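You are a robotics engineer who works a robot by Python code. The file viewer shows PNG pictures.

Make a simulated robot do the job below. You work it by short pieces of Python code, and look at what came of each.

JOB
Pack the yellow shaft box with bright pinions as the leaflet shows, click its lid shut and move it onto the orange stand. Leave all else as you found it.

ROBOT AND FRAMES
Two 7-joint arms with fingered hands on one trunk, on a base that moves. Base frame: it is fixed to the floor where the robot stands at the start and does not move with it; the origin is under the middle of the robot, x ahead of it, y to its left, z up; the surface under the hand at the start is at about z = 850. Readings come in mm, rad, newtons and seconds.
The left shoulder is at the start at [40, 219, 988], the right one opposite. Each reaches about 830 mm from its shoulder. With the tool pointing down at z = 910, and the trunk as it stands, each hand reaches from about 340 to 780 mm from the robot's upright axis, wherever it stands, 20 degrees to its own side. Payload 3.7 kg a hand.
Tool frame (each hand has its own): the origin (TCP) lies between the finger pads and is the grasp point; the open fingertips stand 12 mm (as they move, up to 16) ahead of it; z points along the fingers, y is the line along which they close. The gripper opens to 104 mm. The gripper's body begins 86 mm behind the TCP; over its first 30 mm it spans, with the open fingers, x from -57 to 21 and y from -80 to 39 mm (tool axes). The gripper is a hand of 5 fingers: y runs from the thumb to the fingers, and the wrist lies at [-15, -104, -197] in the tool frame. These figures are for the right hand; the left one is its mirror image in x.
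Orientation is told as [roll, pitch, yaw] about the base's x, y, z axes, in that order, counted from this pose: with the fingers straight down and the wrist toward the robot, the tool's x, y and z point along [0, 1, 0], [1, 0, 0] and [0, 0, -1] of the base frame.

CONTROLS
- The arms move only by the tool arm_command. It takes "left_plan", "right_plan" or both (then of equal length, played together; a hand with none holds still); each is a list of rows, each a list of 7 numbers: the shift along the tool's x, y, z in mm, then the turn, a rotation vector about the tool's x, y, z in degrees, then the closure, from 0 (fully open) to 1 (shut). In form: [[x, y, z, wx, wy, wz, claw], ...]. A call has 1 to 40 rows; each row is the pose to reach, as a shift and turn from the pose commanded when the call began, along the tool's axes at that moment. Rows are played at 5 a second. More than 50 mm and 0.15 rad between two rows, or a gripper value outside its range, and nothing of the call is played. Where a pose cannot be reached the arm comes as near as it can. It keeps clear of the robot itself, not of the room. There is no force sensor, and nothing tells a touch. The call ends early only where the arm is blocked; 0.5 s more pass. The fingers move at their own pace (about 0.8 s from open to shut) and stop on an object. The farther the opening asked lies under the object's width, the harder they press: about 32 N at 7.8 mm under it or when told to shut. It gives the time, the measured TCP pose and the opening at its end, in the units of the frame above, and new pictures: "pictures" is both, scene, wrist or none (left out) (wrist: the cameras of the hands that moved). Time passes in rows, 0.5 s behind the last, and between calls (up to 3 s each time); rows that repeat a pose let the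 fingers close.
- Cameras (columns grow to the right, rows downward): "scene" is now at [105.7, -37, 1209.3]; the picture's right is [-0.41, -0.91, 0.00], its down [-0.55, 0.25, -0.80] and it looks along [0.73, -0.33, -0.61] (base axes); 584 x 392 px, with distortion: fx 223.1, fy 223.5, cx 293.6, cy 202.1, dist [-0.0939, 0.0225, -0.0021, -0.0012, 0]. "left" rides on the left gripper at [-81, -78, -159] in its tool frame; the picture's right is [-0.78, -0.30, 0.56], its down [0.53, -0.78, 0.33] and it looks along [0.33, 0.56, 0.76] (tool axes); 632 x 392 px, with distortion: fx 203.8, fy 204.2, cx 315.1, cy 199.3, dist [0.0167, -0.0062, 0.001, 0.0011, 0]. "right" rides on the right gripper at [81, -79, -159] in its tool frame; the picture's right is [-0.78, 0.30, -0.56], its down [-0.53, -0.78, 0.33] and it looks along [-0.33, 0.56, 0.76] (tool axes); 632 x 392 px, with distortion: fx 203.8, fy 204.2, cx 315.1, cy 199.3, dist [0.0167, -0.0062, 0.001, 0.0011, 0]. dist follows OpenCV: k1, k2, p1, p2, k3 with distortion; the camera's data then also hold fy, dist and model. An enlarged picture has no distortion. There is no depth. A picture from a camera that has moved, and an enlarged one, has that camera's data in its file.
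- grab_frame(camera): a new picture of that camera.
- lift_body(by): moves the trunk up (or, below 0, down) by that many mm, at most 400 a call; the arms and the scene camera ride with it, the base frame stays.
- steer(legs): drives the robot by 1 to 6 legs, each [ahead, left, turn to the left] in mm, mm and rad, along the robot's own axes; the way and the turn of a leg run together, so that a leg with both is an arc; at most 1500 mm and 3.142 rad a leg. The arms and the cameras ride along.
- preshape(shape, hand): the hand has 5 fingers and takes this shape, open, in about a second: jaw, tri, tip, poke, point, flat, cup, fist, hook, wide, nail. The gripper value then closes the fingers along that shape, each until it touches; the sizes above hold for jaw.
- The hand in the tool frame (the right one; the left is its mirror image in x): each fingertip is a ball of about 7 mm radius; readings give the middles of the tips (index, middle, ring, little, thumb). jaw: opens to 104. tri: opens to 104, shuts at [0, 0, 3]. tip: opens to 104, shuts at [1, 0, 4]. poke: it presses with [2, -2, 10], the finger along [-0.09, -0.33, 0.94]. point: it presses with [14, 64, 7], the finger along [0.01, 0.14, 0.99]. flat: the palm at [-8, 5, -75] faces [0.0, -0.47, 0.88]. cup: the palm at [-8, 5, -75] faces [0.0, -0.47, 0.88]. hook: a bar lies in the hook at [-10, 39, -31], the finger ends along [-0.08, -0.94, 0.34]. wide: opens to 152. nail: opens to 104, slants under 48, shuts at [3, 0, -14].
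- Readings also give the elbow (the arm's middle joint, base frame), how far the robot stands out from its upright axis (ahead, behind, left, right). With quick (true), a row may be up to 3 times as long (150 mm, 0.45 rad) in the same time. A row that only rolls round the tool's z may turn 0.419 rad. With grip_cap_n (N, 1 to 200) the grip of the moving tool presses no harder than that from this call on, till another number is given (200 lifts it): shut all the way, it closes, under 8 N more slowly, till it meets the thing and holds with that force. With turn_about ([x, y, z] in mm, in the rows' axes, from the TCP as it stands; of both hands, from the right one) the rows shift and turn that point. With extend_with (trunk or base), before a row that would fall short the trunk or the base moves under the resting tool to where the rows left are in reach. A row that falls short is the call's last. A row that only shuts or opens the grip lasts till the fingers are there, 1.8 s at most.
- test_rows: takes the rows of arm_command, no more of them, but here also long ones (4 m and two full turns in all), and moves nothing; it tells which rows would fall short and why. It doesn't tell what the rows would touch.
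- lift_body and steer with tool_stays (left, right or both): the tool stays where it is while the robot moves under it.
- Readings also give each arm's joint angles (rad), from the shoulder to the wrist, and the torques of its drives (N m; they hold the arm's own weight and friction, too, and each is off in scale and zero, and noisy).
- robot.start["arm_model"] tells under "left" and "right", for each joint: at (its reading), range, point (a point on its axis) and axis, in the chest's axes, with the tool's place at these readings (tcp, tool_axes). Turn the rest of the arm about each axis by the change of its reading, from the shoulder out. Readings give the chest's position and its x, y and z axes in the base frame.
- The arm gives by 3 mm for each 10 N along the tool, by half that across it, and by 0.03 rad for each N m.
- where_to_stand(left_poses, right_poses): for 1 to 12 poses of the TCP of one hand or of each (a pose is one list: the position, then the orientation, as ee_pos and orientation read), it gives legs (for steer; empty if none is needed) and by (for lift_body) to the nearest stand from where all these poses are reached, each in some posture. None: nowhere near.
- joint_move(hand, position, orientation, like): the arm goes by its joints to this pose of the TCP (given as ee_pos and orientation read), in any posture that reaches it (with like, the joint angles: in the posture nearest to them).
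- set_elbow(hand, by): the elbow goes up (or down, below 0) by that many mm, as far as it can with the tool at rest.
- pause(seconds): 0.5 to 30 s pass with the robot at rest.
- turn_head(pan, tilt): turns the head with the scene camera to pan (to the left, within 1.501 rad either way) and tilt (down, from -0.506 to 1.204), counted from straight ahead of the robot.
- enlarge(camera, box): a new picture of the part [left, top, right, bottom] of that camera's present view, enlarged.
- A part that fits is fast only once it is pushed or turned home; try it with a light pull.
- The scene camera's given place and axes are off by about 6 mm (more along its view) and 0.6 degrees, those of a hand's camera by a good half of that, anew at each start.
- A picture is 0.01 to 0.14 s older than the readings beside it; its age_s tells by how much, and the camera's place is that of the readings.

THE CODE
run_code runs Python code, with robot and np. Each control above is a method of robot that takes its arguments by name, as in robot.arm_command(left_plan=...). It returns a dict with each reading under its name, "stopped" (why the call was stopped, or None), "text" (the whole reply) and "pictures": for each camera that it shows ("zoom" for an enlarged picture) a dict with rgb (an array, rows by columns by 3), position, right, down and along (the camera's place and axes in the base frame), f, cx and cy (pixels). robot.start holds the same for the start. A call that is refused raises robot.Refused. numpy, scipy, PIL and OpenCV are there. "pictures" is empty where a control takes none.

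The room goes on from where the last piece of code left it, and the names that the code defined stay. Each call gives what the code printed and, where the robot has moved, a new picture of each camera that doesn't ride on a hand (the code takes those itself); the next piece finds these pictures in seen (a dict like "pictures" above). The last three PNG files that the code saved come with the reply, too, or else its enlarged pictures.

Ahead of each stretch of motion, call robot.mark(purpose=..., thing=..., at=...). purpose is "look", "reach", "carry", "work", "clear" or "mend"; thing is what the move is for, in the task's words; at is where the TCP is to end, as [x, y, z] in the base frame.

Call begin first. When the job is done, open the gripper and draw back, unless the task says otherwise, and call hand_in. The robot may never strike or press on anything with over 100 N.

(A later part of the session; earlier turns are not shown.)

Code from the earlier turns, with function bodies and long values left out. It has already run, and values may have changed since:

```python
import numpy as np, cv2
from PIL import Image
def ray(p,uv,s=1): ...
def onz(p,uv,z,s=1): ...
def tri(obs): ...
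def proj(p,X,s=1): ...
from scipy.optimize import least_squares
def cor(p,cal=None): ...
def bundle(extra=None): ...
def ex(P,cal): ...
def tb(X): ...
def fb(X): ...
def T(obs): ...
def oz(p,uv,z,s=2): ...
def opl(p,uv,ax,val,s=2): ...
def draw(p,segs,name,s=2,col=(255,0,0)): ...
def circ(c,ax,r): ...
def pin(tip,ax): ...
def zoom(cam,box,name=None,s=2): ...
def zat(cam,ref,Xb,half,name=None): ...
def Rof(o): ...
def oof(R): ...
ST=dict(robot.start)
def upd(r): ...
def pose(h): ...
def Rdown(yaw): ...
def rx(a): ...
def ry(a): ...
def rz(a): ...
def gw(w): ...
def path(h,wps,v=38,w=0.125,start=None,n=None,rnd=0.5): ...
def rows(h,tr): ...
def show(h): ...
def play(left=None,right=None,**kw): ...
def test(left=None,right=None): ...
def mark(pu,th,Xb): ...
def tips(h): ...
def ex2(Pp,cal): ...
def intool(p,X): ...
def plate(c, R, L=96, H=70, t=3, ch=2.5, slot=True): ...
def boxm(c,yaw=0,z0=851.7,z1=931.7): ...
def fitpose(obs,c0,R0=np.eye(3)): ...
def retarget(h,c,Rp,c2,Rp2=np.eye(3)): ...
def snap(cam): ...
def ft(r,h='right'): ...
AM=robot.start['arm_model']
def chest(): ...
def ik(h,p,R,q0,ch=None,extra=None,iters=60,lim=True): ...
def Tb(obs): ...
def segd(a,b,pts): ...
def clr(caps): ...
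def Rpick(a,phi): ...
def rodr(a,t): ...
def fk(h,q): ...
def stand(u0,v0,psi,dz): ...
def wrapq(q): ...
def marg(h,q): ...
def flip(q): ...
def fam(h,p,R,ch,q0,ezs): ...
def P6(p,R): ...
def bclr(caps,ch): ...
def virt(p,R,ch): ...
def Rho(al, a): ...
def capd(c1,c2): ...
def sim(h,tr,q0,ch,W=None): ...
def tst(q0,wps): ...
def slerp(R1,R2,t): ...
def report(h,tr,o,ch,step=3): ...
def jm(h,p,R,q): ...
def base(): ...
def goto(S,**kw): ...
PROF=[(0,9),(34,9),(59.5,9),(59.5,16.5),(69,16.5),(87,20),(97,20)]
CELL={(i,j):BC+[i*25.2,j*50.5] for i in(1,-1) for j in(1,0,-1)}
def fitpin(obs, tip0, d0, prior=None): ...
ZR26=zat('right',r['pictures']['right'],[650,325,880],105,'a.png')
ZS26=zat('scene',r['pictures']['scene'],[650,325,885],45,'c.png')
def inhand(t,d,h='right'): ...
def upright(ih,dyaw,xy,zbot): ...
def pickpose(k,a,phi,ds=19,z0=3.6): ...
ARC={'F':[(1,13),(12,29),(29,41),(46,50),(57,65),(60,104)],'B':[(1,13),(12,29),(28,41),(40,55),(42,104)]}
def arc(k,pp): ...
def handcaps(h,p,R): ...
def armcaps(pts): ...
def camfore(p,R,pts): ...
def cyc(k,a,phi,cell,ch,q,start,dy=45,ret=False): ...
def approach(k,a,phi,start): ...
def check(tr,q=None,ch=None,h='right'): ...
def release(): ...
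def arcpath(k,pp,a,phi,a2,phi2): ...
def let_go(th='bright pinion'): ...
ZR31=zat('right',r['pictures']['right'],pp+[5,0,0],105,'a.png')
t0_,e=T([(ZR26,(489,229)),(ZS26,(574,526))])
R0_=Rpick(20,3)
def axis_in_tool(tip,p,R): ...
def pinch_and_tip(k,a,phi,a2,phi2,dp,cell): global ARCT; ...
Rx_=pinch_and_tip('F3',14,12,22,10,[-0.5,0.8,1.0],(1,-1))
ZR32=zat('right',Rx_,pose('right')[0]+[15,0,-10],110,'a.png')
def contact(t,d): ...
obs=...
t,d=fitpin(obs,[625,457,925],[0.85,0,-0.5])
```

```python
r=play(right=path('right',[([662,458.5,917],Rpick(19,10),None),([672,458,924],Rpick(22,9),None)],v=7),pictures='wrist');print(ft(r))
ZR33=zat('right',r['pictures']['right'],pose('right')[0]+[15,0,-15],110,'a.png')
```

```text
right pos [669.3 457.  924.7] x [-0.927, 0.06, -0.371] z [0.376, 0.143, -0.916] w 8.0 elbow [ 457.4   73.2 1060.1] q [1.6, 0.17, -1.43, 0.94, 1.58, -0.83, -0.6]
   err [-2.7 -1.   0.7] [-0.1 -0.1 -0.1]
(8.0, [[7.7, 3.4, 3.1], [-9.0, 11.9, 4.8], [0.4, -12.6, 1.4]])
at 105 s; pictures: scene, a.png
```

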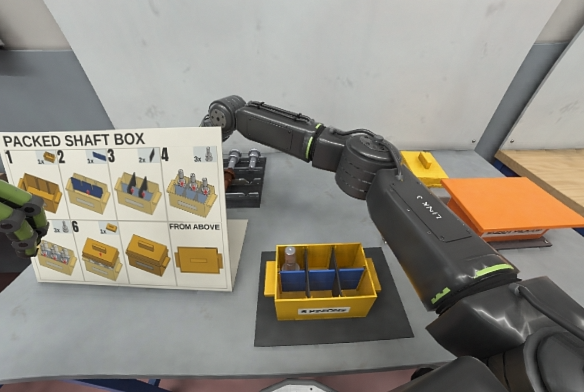

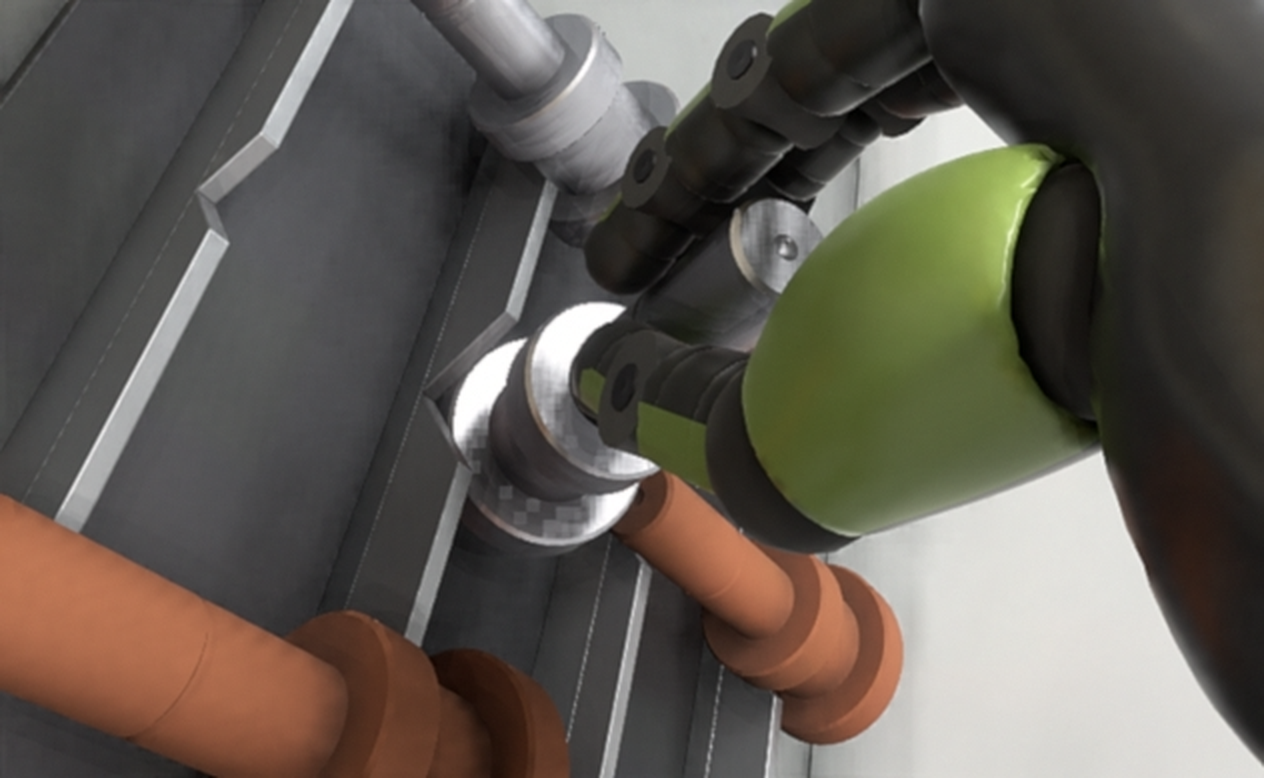

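```python
r=play(right=path('right',[([686,457,926],Rpick(23,8),None),([697,457,929],None,None),([700,457,937],None,None)],v=7),pictures='wrist');print(ft(r))
ZR34=zat('right',r['pictures']['right'],pose('right')[0]+[10,0,-25],110,'a.png')
```

```text
right pos [700.6 456.5 938.4] x [-0.919, 0.063, -0.39] z [0.395, 0.129, -0.91] w 0.0 elbow [ 447.3  102.3 1064.8] q [1.61, 0.08, -1.36, 0.7, 1.64, -0.88, -0.79]
   err [ 0.6 -0.5  1.4] [ 0.2 -0.2 -0.4]
(0.0, [[8.2, 3.4, 4.1], [-8.5, 3.0, 3.1], [-0.1, -3.8, 2.6]])
at 107 s; pictures: scene, a.png
```

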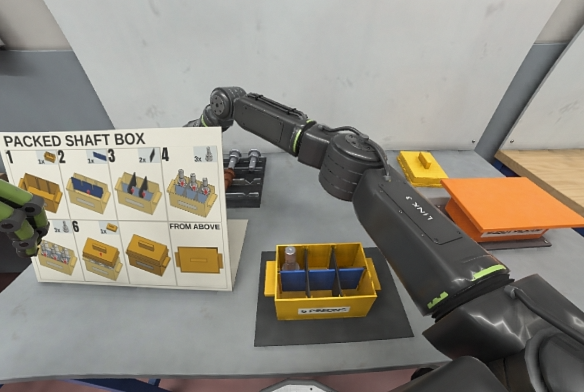

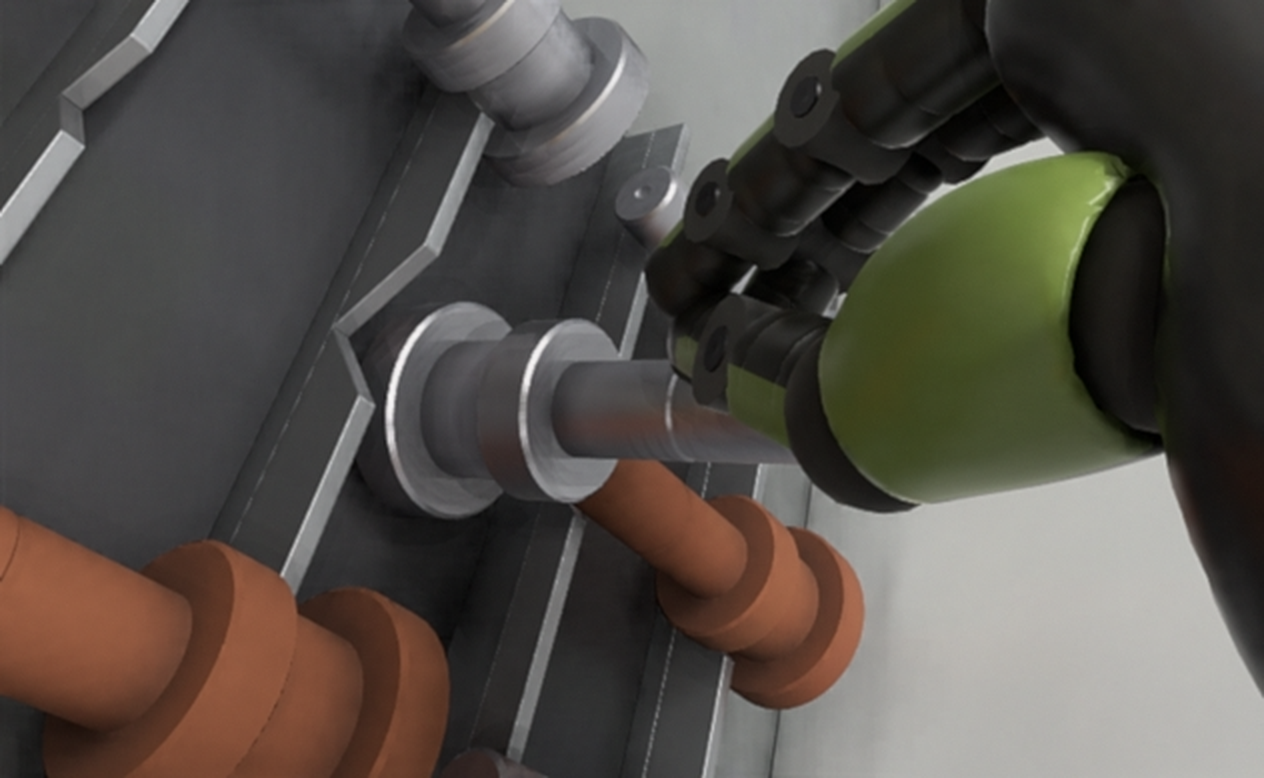

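```python
obs=[(ZR34,(97,20),[(356,440),(365,370),(400,320),(375,490)]),(ZR34,(87,20),[(386,420),(405,345),(440,311),(470,302),(505,320),(405,490),(450,518),(490,503)]),(ZR34,(69,16.5),[(478,410),(490,355),(495,475)]),(ZR34,(59.5,16.5),[(521,410),(540,345),(575,319),(610,340),(535,480),(570,503),(605,480)])]
t,d=fitpin(obs,[715,457,949],[0,0,-1])
def fitup(obs,xy,z0=852):
    def f(x):
        out=[]
        for p,(s_,r_),uvs in obs:
            q=cor(p);c3=np.array([x[0],x[1],z0+97-s_])
            if r_==0: out+=list(proj(q,fb(c3),2)[0]-uvs[0]);continue
            c=proj(q,fb(circ(c3,[0,0,1],r_)),2);A=c[:-1];Dv=c[1:]-A
            for uv in uvs:
                tt=np.clip(((uv-A)*Dv).sum(1)/(Dv*Dv).sum(1),0,1);out.append(np.linalg.norm(A+tt[:,None]*Dv-uv,axis=1).min())
        return np.array(out)
    s=least_squares(f,xy,diff_step=1e-4);print(s.x,np.sqrt((s.fun**2).mean()));return s.x
xy=fitup(obs,[715.,457.])
draw(ZR34,pin([*xy,949],[0,0,-1]),'a.png',col=(0,255,0))
print('in tool',intool(None,np.array([*xy,949])))
ch=chest()
for a,phi in[(0,10),(10,10),(15,10),(20,10),(20,0),(15,15)]:
    R=Rpick(a,phi);p=np.array([*xy,934.])
    for z in(934,985):
        q,e,pts=ik('right',[*xy,z],R,ST['right_joint angles'],ch);print(a,phi,z,'q4 %.2f e %.3f arm %d'%(q[3],e,clr(armcaps(pts))),end=' | ')
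    print()
```

```text
tip [719.8 446.8 957. ] dir [-0.058, 0.08, -0.995] bottom [714.2 454.6 860.5] rms 2.6
[722.4 457.4] 7.689347407393339
in tool [-24.1   2.6  -0.9]
0 10 934 q4 -0.10 e 0.224 arm 48 | 0 10 985 q4 -0.10 e 0.236 arm 44 | 
10 10 934 q4 -0.10 e 0.120 arm 37 | 10 10 985 q4 -0.10 e 0.138 arm 33 | 
15 10 934 q4 -0.10 e 0.067 arm 31 | 15 10 985 q4 -0.10 e 0.087 arm 28 | 
20 10 934 q4 0.19 e 0.005 arm 48 | 20 10 985 q4 0.09 e 0.064 arm 36 | 
20 0 934 q4 -0.10 e 0.082 arm 4 | 20 0 985 q4 -0.10 e 0.104 arm 5 | 
15 15 934 q4 0.09 e 0.065 arm 57 | 15 15 985 q4 -0.10 e 0.055 arm 37 |
at 107 s; pictures: a.png
```

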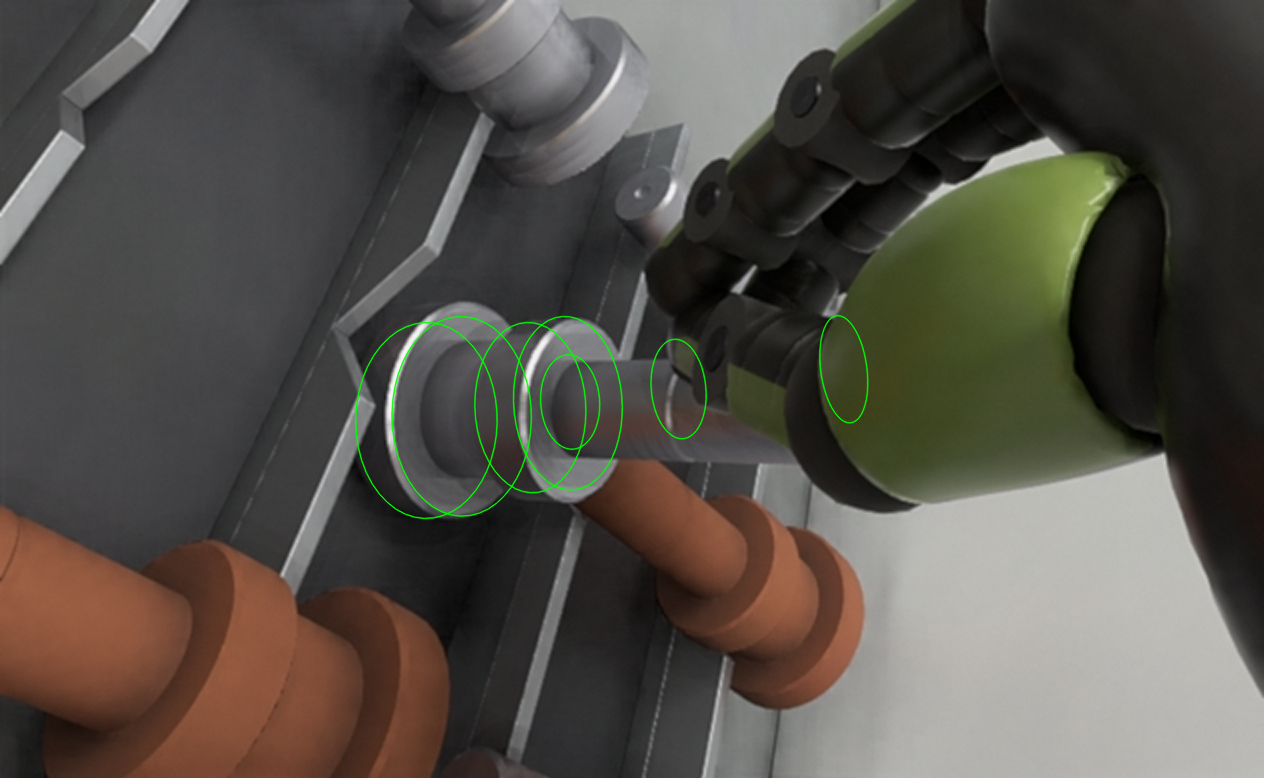

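```python
import inspect
S0=snap('scene'); R0=snap('right')
Image.fromarray(S0['rgb']).resize((1168,784),Image.LANCZOS).save('s0.png')
Image.fromarray(R0['rgb']).resize((1264,784),Image.LANCZOS).save('r0.png')
Za=zat('right',R0,[718,452,905],70,'za.png')
show('right'); print(tips('right'))
```

```text
right pos [700.6 456.5 938.4] x [-0.919, 0.063, -0.39] z [0.395, 0.129, -0.91] w 0.0 elbow [ 447.3  102.3 1064.8] q [1.61, 0.08, -1.36, 0.7, 1.64, -0.88, -0.79]
[[ 694.7  460.9  932. ]
 [ 709.6  459.3  939.3]
 [ 700.   439.9 1000.3]
 [ 707.7  437.9 1010.1]
 [ 701.7  453.1  935.5]]
at 107 s; pictures: s0.png, r0.png, za.png
```

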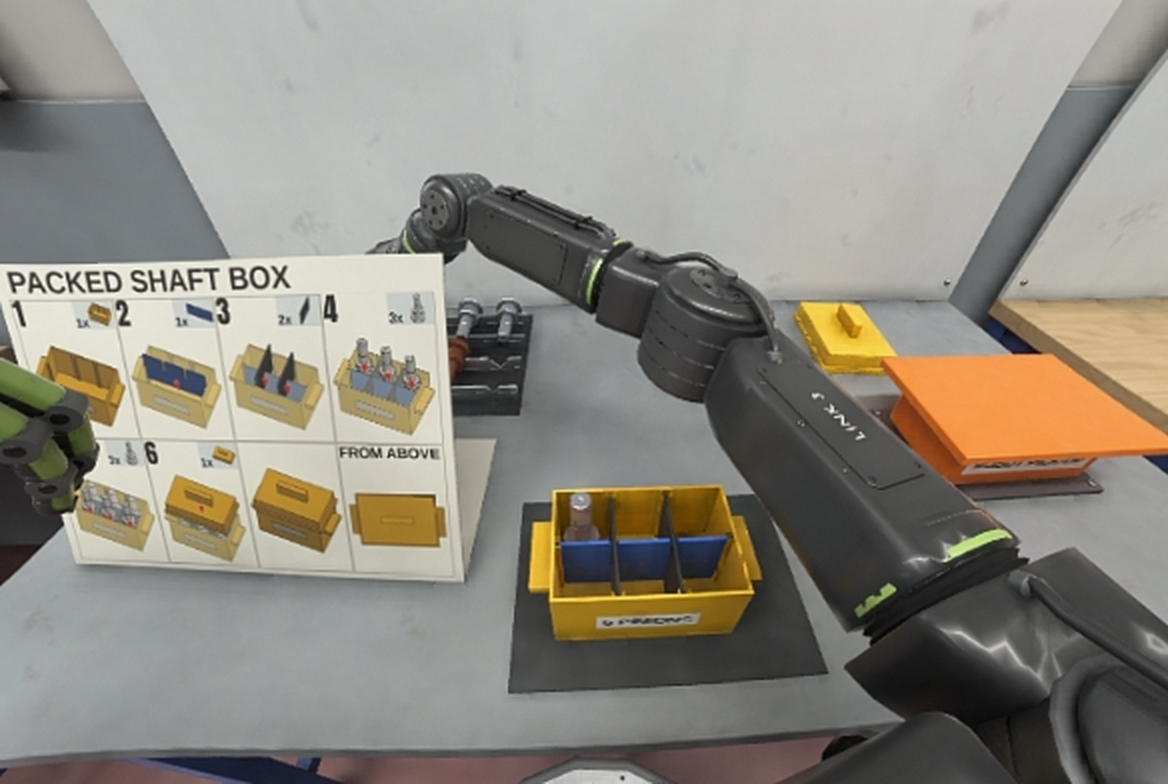

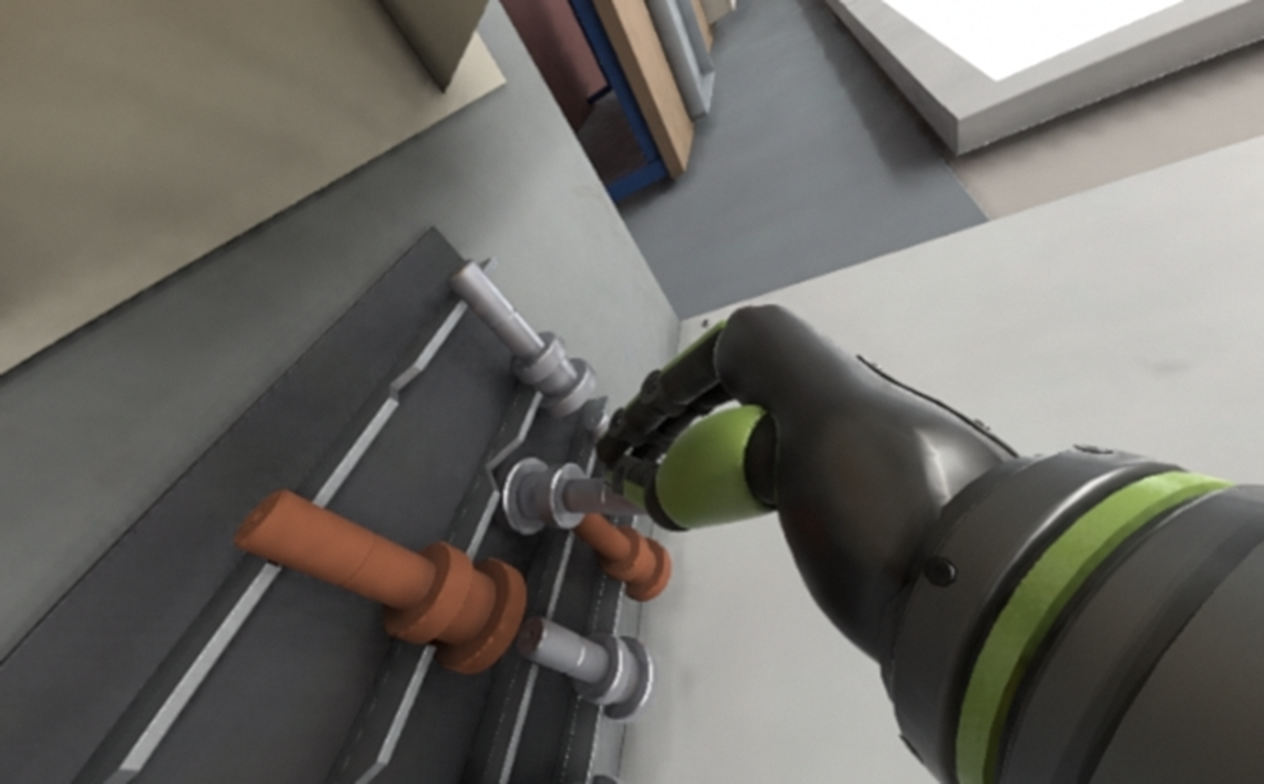

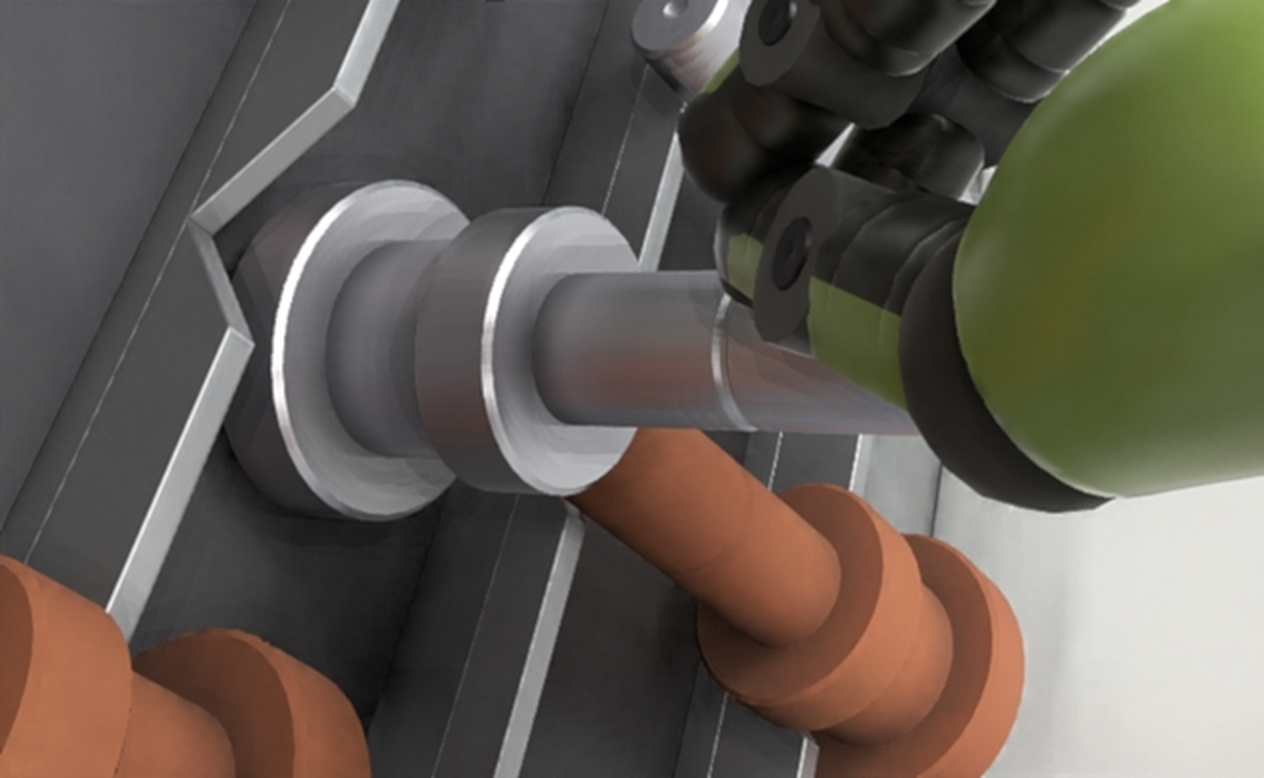

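```python
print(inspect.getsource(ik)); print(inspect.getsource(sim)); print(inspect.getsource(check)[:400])
q0=np.array(ST['right_joint angles']);ch=chest();print(ch[0],base())
for a in (23,28,32,36,40):
  for phi in (8,14):
    r=ik('right',np.array([720,454,935.]),Rpick(a,phi),q0,ch)
    print(a,phi,np.round(r[0],2),round(r[1],4))
```

```text
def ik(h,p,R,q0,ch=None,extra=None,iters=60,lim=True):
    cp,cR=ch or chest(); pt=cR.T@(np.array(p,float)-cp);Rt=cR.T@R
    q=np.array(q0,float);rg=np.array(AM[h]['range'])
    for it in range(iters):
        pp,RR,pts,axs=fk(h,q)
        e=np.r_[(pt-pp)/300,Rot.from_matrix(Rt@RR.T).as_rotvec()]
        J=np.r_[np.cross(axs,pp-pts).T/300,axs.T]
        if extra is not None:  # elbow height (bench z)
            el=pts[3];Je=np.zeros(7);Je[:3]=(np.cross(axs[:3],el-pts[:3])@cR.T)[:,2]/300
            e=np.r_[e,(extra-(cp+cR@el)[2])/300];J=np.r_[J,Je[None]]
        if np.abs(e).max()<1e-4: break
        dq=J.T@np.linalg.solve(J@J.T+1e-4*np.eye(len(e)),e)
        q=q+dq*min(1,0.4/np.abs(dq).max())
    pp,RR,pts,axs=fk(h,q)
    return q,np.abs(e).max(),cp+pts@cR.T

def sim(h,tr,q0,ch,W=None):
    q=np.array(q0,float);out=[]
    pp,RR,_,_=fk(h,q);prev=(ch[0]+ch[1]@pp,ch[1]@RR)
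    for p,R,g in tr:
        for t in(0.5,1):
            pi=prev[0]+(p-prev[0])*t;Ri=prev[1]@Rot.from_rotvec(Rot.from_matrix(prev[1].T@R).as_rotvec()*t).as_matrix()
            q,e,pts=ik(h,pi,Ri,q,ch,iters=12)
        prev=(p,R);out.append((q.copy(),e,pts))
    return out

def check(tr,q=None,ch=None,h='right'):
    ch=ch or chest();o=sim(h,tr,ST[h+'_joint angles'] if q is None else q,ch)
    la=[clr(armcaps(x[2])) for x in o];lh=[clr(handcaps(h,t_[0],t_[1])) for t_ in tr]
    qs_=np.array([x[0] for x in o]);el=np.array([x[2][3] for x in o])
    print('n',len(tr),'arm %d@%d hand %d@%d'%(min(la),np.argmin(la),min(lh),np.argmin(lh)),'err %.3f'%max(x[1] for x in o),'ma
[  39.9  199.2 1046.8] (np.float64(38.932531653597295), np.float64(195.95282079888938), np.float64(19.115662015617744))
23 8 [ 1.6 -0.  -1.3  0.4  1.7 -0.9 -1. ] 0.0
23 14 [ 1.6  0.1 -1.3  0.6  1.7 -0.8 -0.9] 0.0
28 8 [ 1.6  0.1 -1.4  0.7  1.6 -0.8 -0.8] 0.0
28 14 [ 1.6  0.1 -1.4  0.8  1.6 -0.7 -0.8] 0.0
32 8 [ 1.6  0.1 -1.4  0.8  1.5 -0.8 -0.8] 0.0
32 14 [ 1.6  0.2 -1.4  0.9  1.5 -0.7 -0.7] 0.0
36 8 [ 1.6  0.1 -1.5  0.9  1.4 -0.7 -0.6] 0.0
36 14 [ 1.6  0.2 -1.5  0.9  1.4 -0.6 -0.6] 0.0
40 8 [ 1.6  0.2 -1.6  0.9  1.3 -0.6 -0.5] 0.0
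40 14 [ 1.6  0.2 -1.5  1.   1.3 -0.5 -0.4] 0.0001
at 107 s; pictures: none, as the robot has not moved
```

```python
print(AM['right']['range'])
p,R=pose('right');R1=Rpick(30,6)
tr=path('right',[([696,455.5,938],slerp(R,R1,0.5),gw(20)),([695,454,937],R1,gw(38))],v=8)
check(tr)
mark('mend','bright pinion',tr[-1][0])
r=play(right=tr,pictures='wrist');R1p=r['pictures']['right']
Zb=zat('right',R1p,[718,452,905],70,'zb.png')
draw(Zb,pin([722,456,949],[0,0,-1]),'zb2.png')
print(tips('right'))
```

```text
[[-1.15192, 2.96706], [-0.40143, 2.56563], [-2.56563, 2.56563], [0.03491, 2.51327], [-2.86234, 2.86234], [-2.00713, 2.00713], [-3.00197, 3.00197]]
n 3 arm 42@2 hand 42@2 err 0.000 marg 0.50 q4min 0.75 elz 1064-1067 tops 61 cf 38 body 381
right pos [694.6 455.2 936.2] x [-0.867, 0.045, -0.497] z [0.499, 0.092, -0.862] w 36.3 elbow [ 456.7   85.7 1069. ] q [1.63, 0.14, -1.45, 0.89, 1.49, -0.81, -0.64]
   err [-0.4  1.2 -0.8] [-0.1  0.   0.4]
[[ 688.3  481.6  931.1]
 [ 704.7  480.8  939.6]
 [ 689.1  442.3  995.3]
 [ 695.   439.5 1006.3]
 [ 695.8  430.1  931.1]]
at 108 s; pictures: scene, zb.png, zb2.png
```

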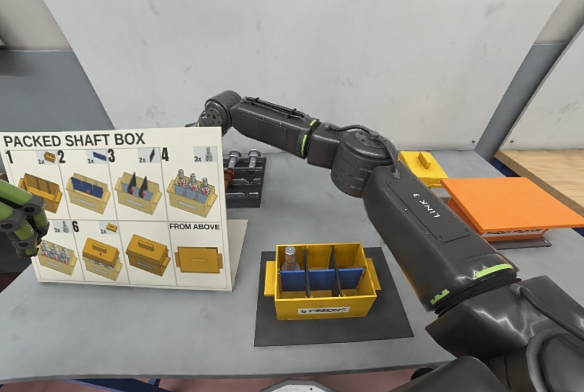

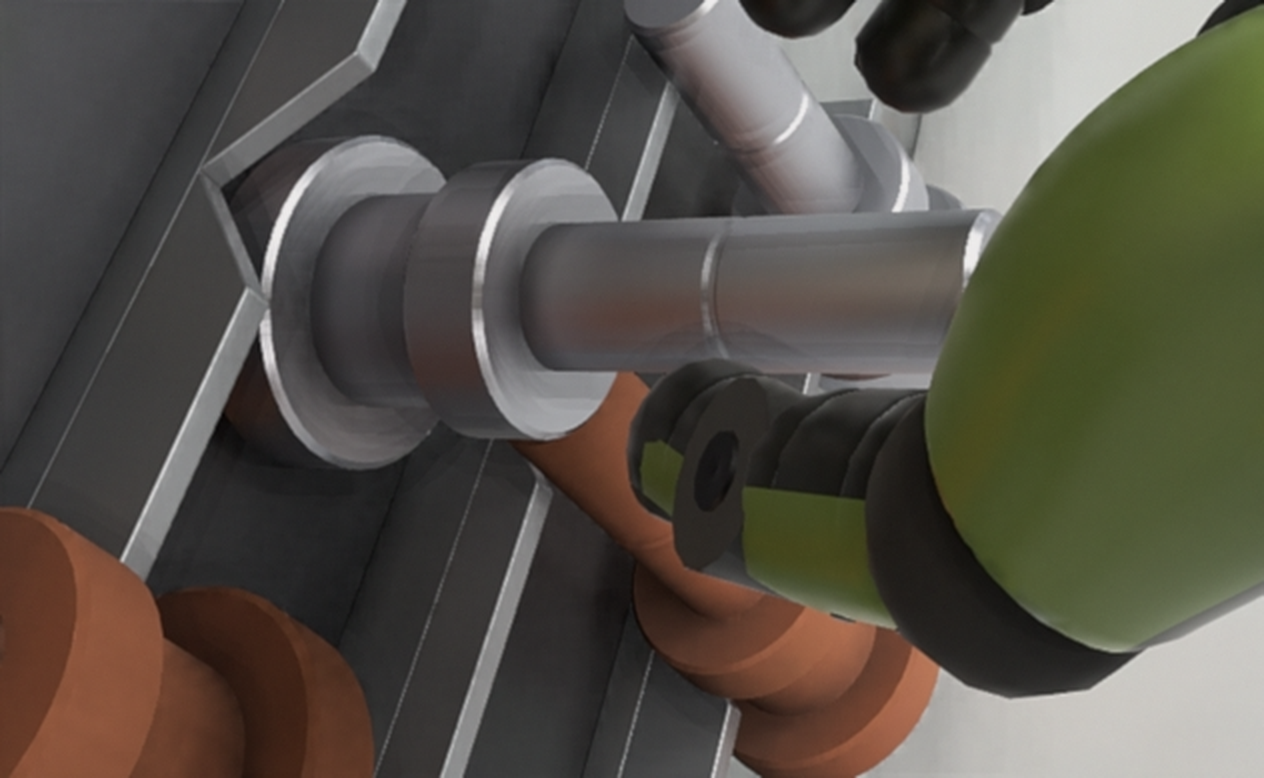

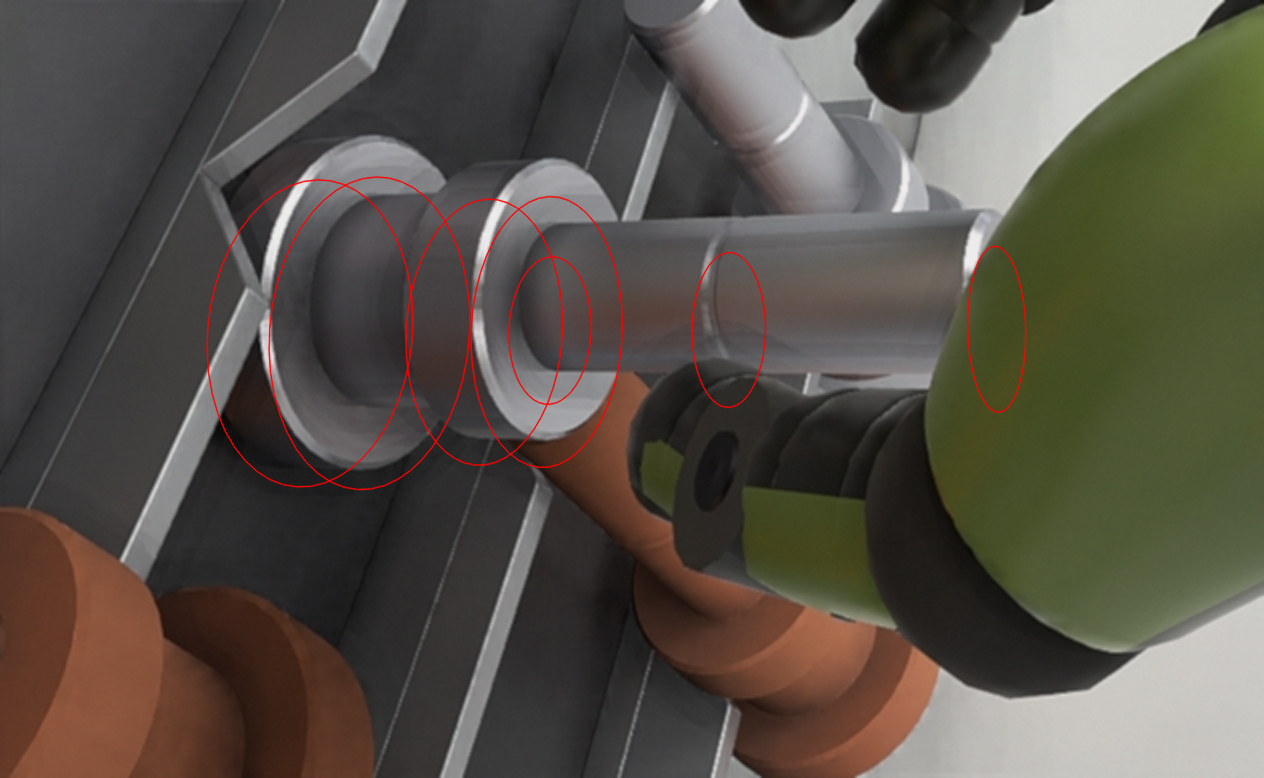

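```python
print(PROF)
obs=[(Zb,(87,20),np.array([(261,320),(272,230),(310,163),(370,137),(288,425),(355,470),(425,158),(410,450)])),
(Zb,(59.5,16.5),np.array([(473,300),(487,215),(550,159),(498,413),(548,440),(600,190),(603,402)])),
(Zb,(59.5,8.5),np.array([(521,295),(555,224),(555,370)])),
(Zb,(1,8.5),np.array([(963,270),(982,211)]))]
xy=fitup(obs,[718,456]); t,d=fitpin(obs,[718,456,949],[0,0,-1])
draw(Zb,pin([*xy,949],[0,0,-1]),'zb2.png')
```

```text
[(0, 9), (34, 9), (59.5, 9), (59.5, 16.5), (69, 16.5), (87, 20), (97, 20)]
[719.5 459.1] 8.061435047298872
tip [709.9 454.5 955. ] dir [0.045, 0.011, -0.999] bottom [714.2 455.6 858.1] rms 4.9
at 108 s; pictures: zb2.png
```

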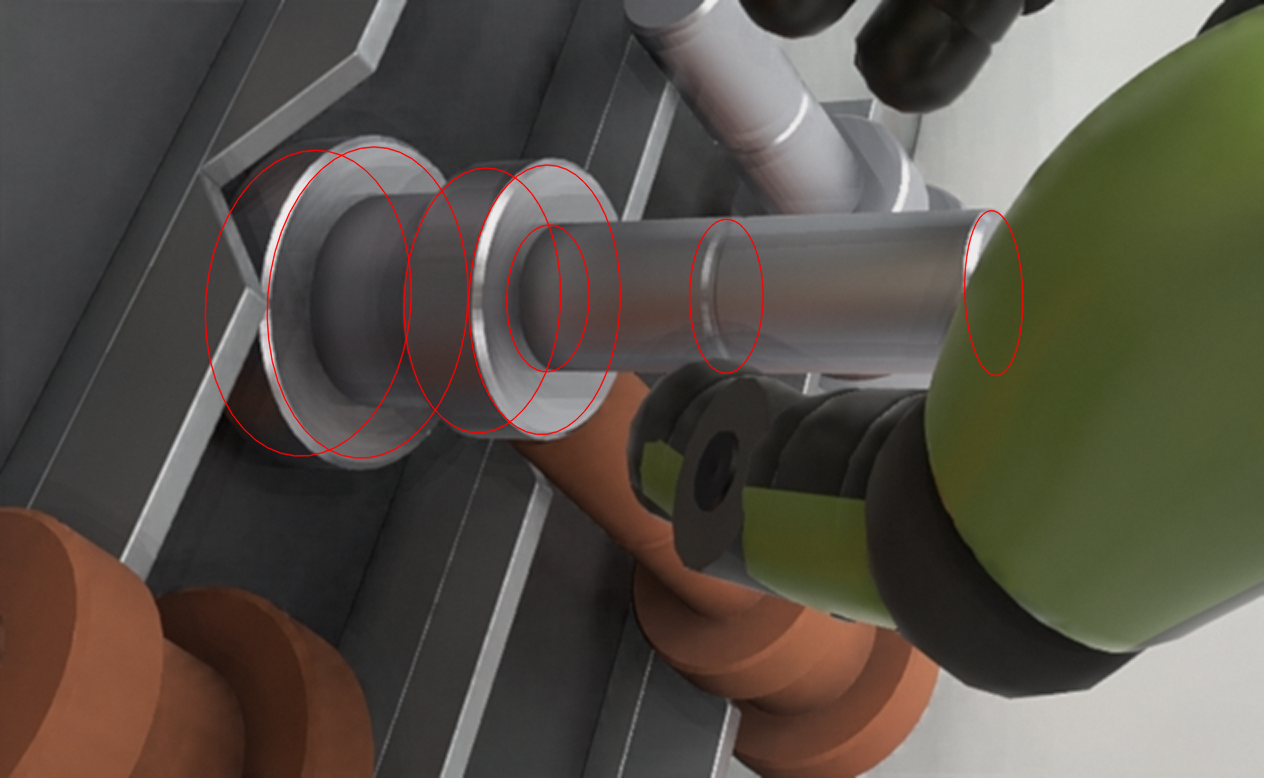

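```python
for uv in [(243,290),(120,560),(357,55),(268,300),(143,578),(377,68),(535,475),(552,487),(440,778),(465,778)]: print(uv,oz(Zb,uv,876.5))
u2=oz(Zb,(243,290),876.5)[0]
for uv in [(203,172),(245,0),(0,478),(120,238)]: print('rail2',uv,opl(Zb,uv,0,u2))
u3=oz(Zb,(535,475),876.5)[0]
for uv in [(490,440),(410,778),(425,475),(345,665),(578,20),(535,140)]: print('rail3',uv,opl(Zb,uv,0,u3))
print(tb(cor(Zb)['position']))
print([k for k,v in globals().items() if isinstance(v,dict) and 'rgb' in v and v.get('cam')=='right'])
```

```text
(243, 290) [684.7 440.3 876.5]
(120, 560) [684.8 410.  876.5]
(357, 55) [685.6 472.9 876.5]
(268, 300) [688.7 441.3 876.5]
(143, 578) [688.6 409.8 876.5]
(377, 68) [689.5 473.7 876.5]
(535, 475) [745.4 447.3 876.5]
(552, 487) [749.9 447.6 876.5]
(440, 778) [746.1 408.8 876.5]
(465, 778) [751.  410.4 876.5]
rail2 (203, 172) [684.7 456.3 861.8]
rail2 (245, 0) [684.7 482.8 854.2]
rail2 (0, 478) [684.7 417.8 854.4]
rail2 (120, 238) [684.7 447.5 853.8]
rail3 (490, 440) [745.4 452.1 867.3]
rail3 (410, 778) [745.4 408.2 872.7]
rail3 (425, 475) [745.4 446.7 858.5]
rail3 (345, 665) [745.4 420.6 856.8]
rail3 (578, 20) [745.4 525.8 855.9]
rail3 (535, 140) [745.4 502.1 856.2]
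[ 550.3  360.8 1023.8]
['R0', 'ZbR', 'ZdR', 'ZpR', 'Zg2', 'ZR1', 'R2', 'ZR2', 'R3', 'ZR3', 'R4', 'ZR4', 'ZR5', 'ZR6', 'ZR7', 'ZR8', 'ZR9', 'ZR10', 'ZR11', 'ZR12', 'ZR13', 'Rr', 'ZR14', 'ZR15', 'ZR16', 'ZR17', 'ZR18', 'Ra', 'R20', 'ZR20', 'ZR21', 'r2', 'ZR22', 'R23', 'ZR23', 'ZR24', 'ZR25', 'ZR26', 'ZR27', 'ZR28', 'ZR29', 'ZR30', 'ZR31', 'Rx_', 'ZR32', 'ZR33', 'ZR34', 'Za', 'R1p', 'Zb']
at 108 s; pictures: none, as the robot has not moved
```

```python
for z0 in (854,855,856,857): fitup(obs,[718,456],z0)
R1=Rpick(30,6)
X=np.array([716,457.2,934.]);pp=X-R1@np.array([-1.5,0,3.5])
print(pp)
tr=path('right',[(pp+[0,-0.8,0.5],R1,gw(32))],v=12)
check(tr)
mark('reach','bright pinion',pp)
r=play(right=tr,pictures='wrist');R2p=r['pictures']['right']
Zc=zat('right',R2p,[716,457,910],75,'zc.png')
draw(Zc,pin([716,457.2,952],[0,0,-1])+[[t_] for t_ in tips('right')[[0,1,4]]],'zc2.png')
contact(np.array([716,457.2,952]),np.array([0,0,-1.]))
```

```text
[717.2 457.8] 6.506328462956058
[716.  457.2] 6.064994291819884
[714.9 456.5] 5.9407834912429145
[713.7 455.9] 6.214352464023076
[713.  457.  936.3]
n 4 arm 43@0 hand 44@0 err 0.000 marg 0.48 q4min 0.73 elz 1065-1066 tops 61 cf 39 body 384
right pos [714.1 454.1 937. ] x [-0.867, 0.048, -0.496] z [0.498, 0.087, -0.862] w 33.2 elbow [ 451.    99.3 1066.8] q [1.62, 0.08, -1.41, 0.74, 1.53, -0.82, -0.75]
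   err [ 1.1 -2.1  0.2] [-0.3  0.1  0.1]
index s 21.4 dist 22.2 side 8.5 | middle s 12.2 dist 21.9 side -7.8 | thumb s 20.2 dist 26.7 side 0.3 |
at 109 s; pictures: scene, zc.png, zc2.png
```

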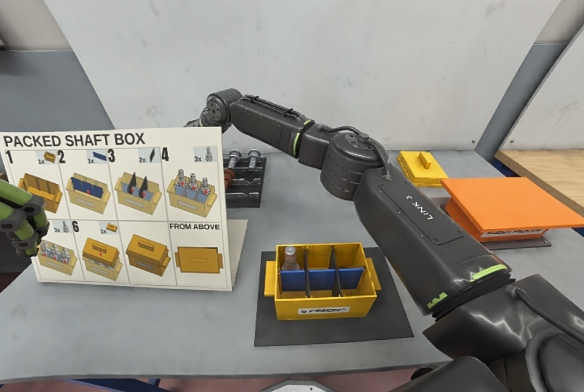

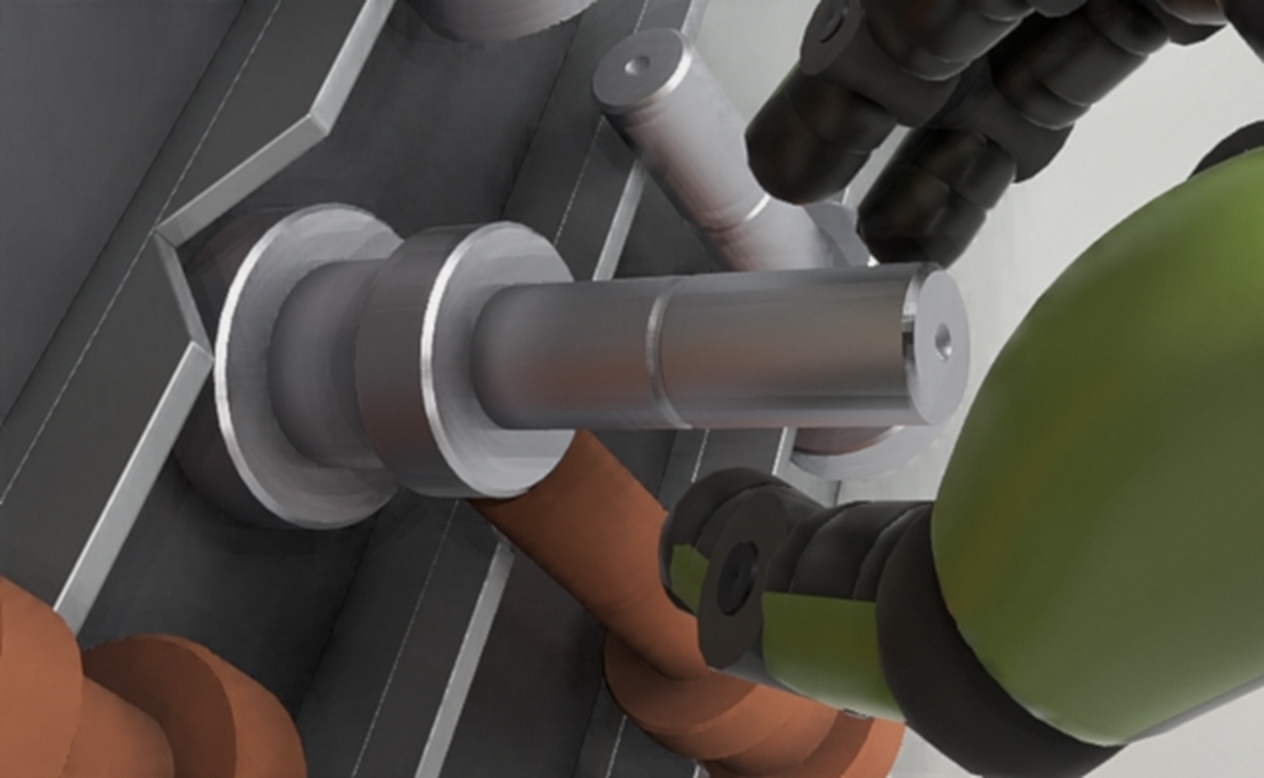

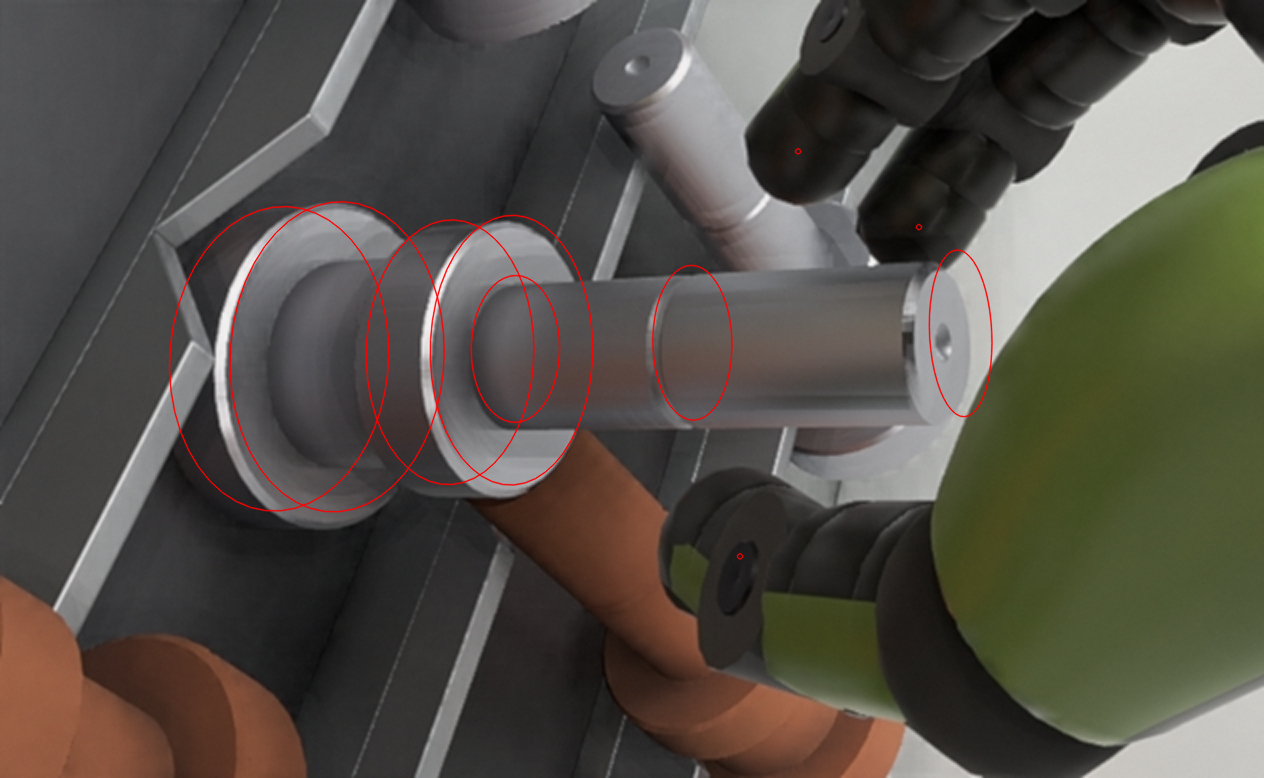

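```python
print(oz(Zc,(191,342),876.5),oz(Zc,(310,113),876.5),opl(Zc,(155,233),0,u2),oz(Zc,(213,352),876.5),oz(Zc,(330,130),876.5))
obsc=[(Zc,(87,20.7),np.array([(215,370),(226,295),(268,228),(335,204),(243,480),(322,529),(385,222),(375,510)])),
(Zc,(59.5,16.7),np.array([(421,360),(436,280),(505,221),(445,465),(503,497),(555,250),(560,460)])),
(Zc,(0,0),np.array([(943,342)]))]
for z0 in (853,855,857): fitup(obsc,[718,456],z0)
t,d=fitpin(obsc,[716,456,952],[0,0,-1]); contact(t,d)
print(T([(Zb,(473,300)),(Zc,(421,360))]),T([(Zb,(203,172)),(Zc,(155,233))]),T([(Zb,(243,290)),(Zc,(191,342))]))
```

```text
[683.9 438.8 876.5] [684.3 471.1 876.5] [684.7 455.  860.4] [687.2 439.6 876.5] [688.1 471.5 876.5]
[717.  456.5] 2.978957370786704
[715.  455.2] 3.3513956651278765
[713.1 454. ] 5.515919644414047
tip [714.2 454.8 952. ] dir [0.014, 0.007, -1.0] bottom [715.6 455.5 855. ] rms 2.8
index s 21.5 dist 23.8 side 7.1 | middle s 12.5 dist 24.6 side -9.4 | thumb s 20.0 dist 24.5 side -1.2 | 
(array([696.4, 444.5, 897.7]), [1.0, 1.0]) (array([678.9, 451.2, 868.7]), [0.9, 0.9]) (array([680.5, 437.2, 881. ]), [0.6, 0.6])
at 109 s; pictures: none, as the robot has not moved
```

```python
p,R=pose('right')
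mark('reach','bright pinion',p)
r=play(right=[(p,R,gw(24)),(p,R,1.0)],grip_cap_n=10);print(ft(r))
print(r['right_grip_width'])
if 9<r['right_grip_width']<18:
    mark('carry','bright pinion',[*CELL[(1,0)],934])
    p,R=pose('right')
    r=play(right=path('right',[(p+[-2,0,8],R,None),(p+[-3,0,52],R,None)],v=16),pictures='wrist');print(ft(r))
    R3p=r['pictures']['right'];Zd=zat('right',R3p,pose('right')[0]+[0,0,-28],75,'zd.png')
```

```text
right pos [714.1 453.9 936.8] x [-0.868, 0.05, -0.494] z [0.496, 0.085, -0.864] w 12.2 elbow [ 451.    99.3 1066.8] q [1.62, 0.09, -1.41, 0.74, 1.53, -0.82, -0.75]
   err [ 0.1 -0.2 -0.2] [-0.1  0.2 -0.2]
(12.2, [[9.0, 10.9, 4.2], [-9.1, 14.0, 2.3], [-0.3, -13.0, 2.7]])
12.2
right pos [710.4 455.8 989.9] x [-0.868, 0.05, -0.494] z [0.496, 0.085, -0.864] w 11.8 elbow [ 444.6  106.  1094.3] q [1.72, 0.05, -1.41, 0.68, 1.6, -0.9, -0.78]
   err [-0.7  1.9  1.1] [ 0. -0. -0.]
(11.8, [[9.0, 10.9, 4.2], [-9.1, 13.0, 3.2], [-0.2, -13.9, 3.7]])
at 113 s; pictures: scene, zd.png
```

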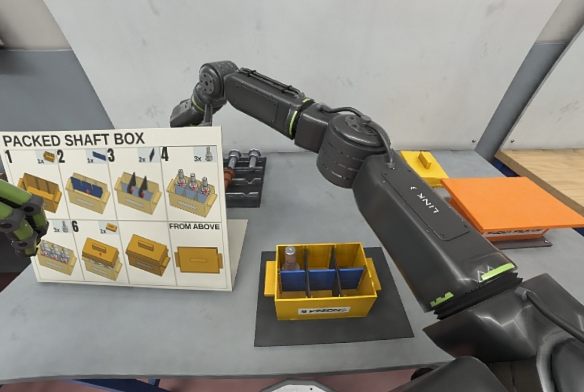

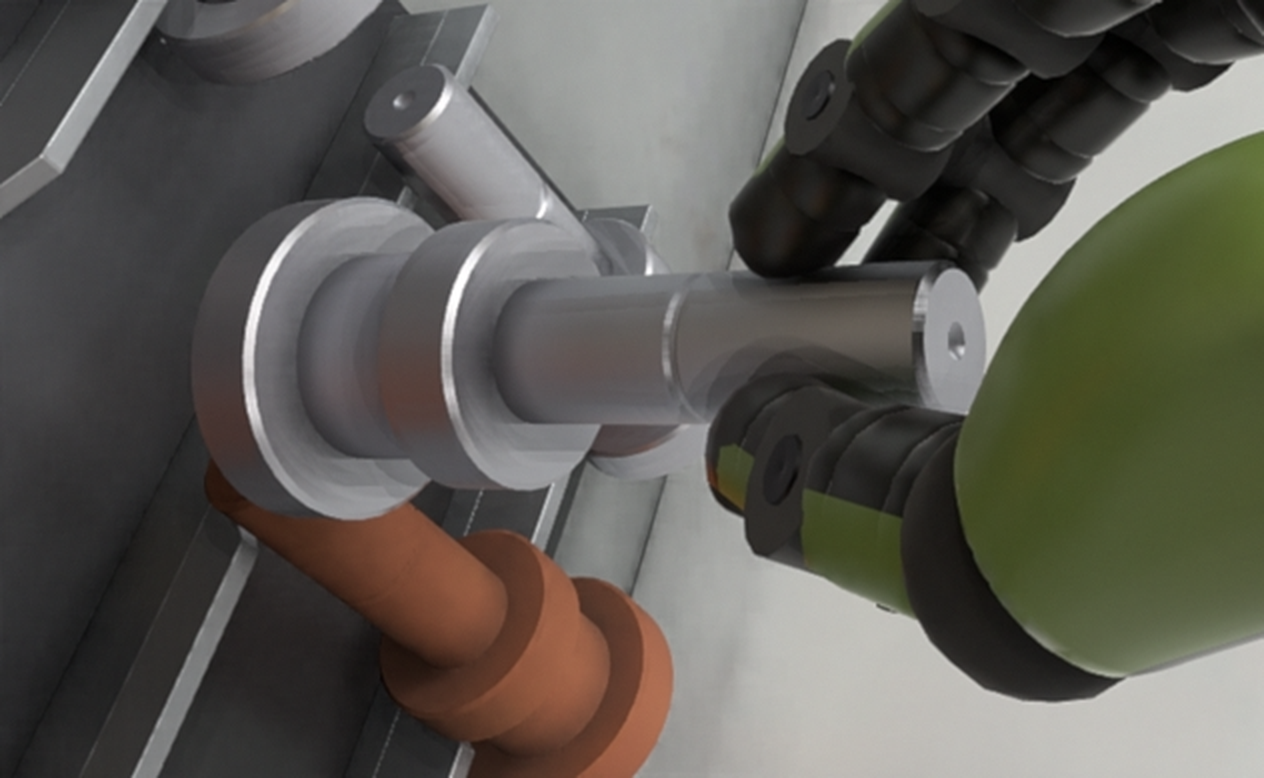

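```python
obsd=[(Zd,(87,20.7),np.array([(242,365),(254,290),(297,222),(360,197),(270,470),(345,519),(410,214),(400,497)])),
(Zd,(59.5,16.7),np.array([(442,355),(456,280),(525,218),(466,455),(522,490),(575,245),(580,455)])),
(Zd,(0,0),np.array([(957,342)]))]
t,d=fitpin(obsd,pose('right')[0]+[0,0,15],[0,0,-1]); contact(t,d)
IH=inhand(t,d);print(IH[:2])
for dy in (15,25,35,45):
    pa,Ra_=upright(IH,dy,CELL[(1,0)],941)
    p,R=pose('right')
    tr=path('right',[([700,275,1000],R,None),([560,185,1035],slerp(R,Ra_,0.4),None),(pa+[0,0,12],Ra_,None),(pa,Ra_,None)],v=36)
    print(dy,pa,end=' ');q=check(tr+path('right',[(pa-[0,0,87],Ra_,None)],start=tr[-1]));print(np.round(q,2))
```

```text
tip [ 715.2  457.2 1001.4] dir [0.015, 0.022, -1.0] bottom [716.7 459.4 904.5] rms 2.3
index s 18.6 dist 14.6 side 10.8 | middle s 8.8 dist 12.0 side -4.5 | thumb s 15.6 dist 15.6 side 3.0 | 
(array([-9.8,  2.6, -7.5]), array([ 0.5, -0.1,  0.9]))
15 [ 367.9  149.3 1026.6] n 22 arm 55@0 hand 30@1 err 0.000 marg -0.16 q4min 0.75 elz 1059-1094 tops 80 cf 36 body 97
[ 1.7  1.5 -1.3  2.7  1.6 -0.9 -0.3]
25 [ 368.5  148.6 1026.6] n 22 arm 55@0 hand 30@1 err 0.000 marg -0.08 q4min 0.75 elz 1055-1094 tops 80 cf 34 body 113
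[ 1.6  1.5 -1.3  2.6  1.9 -0.9 -0.7]
35 [ 369.2  148.  1026.6] n 21 arm 56@0 hand 30@1 err 0.000 marg 0.01 q4min 0.76 elz 1053-1094 tops 80 cf 24 body 114
[ 1.6  1.5 -1.3  2.5  2.1 -0.9 -1. ]
45 [ 370.   147.5 1026.6] n 21 arm 56@0 hand 30@1 err 0.000 marg 0.10 q4min 0.76 elz 1049-1094 tops 80 cf 11 body 111
[ 1.5  1.4 -1.2  2.4  2.2 -1.  -1.2]
at 113 s; pictures: none, as the robot has not moved
```

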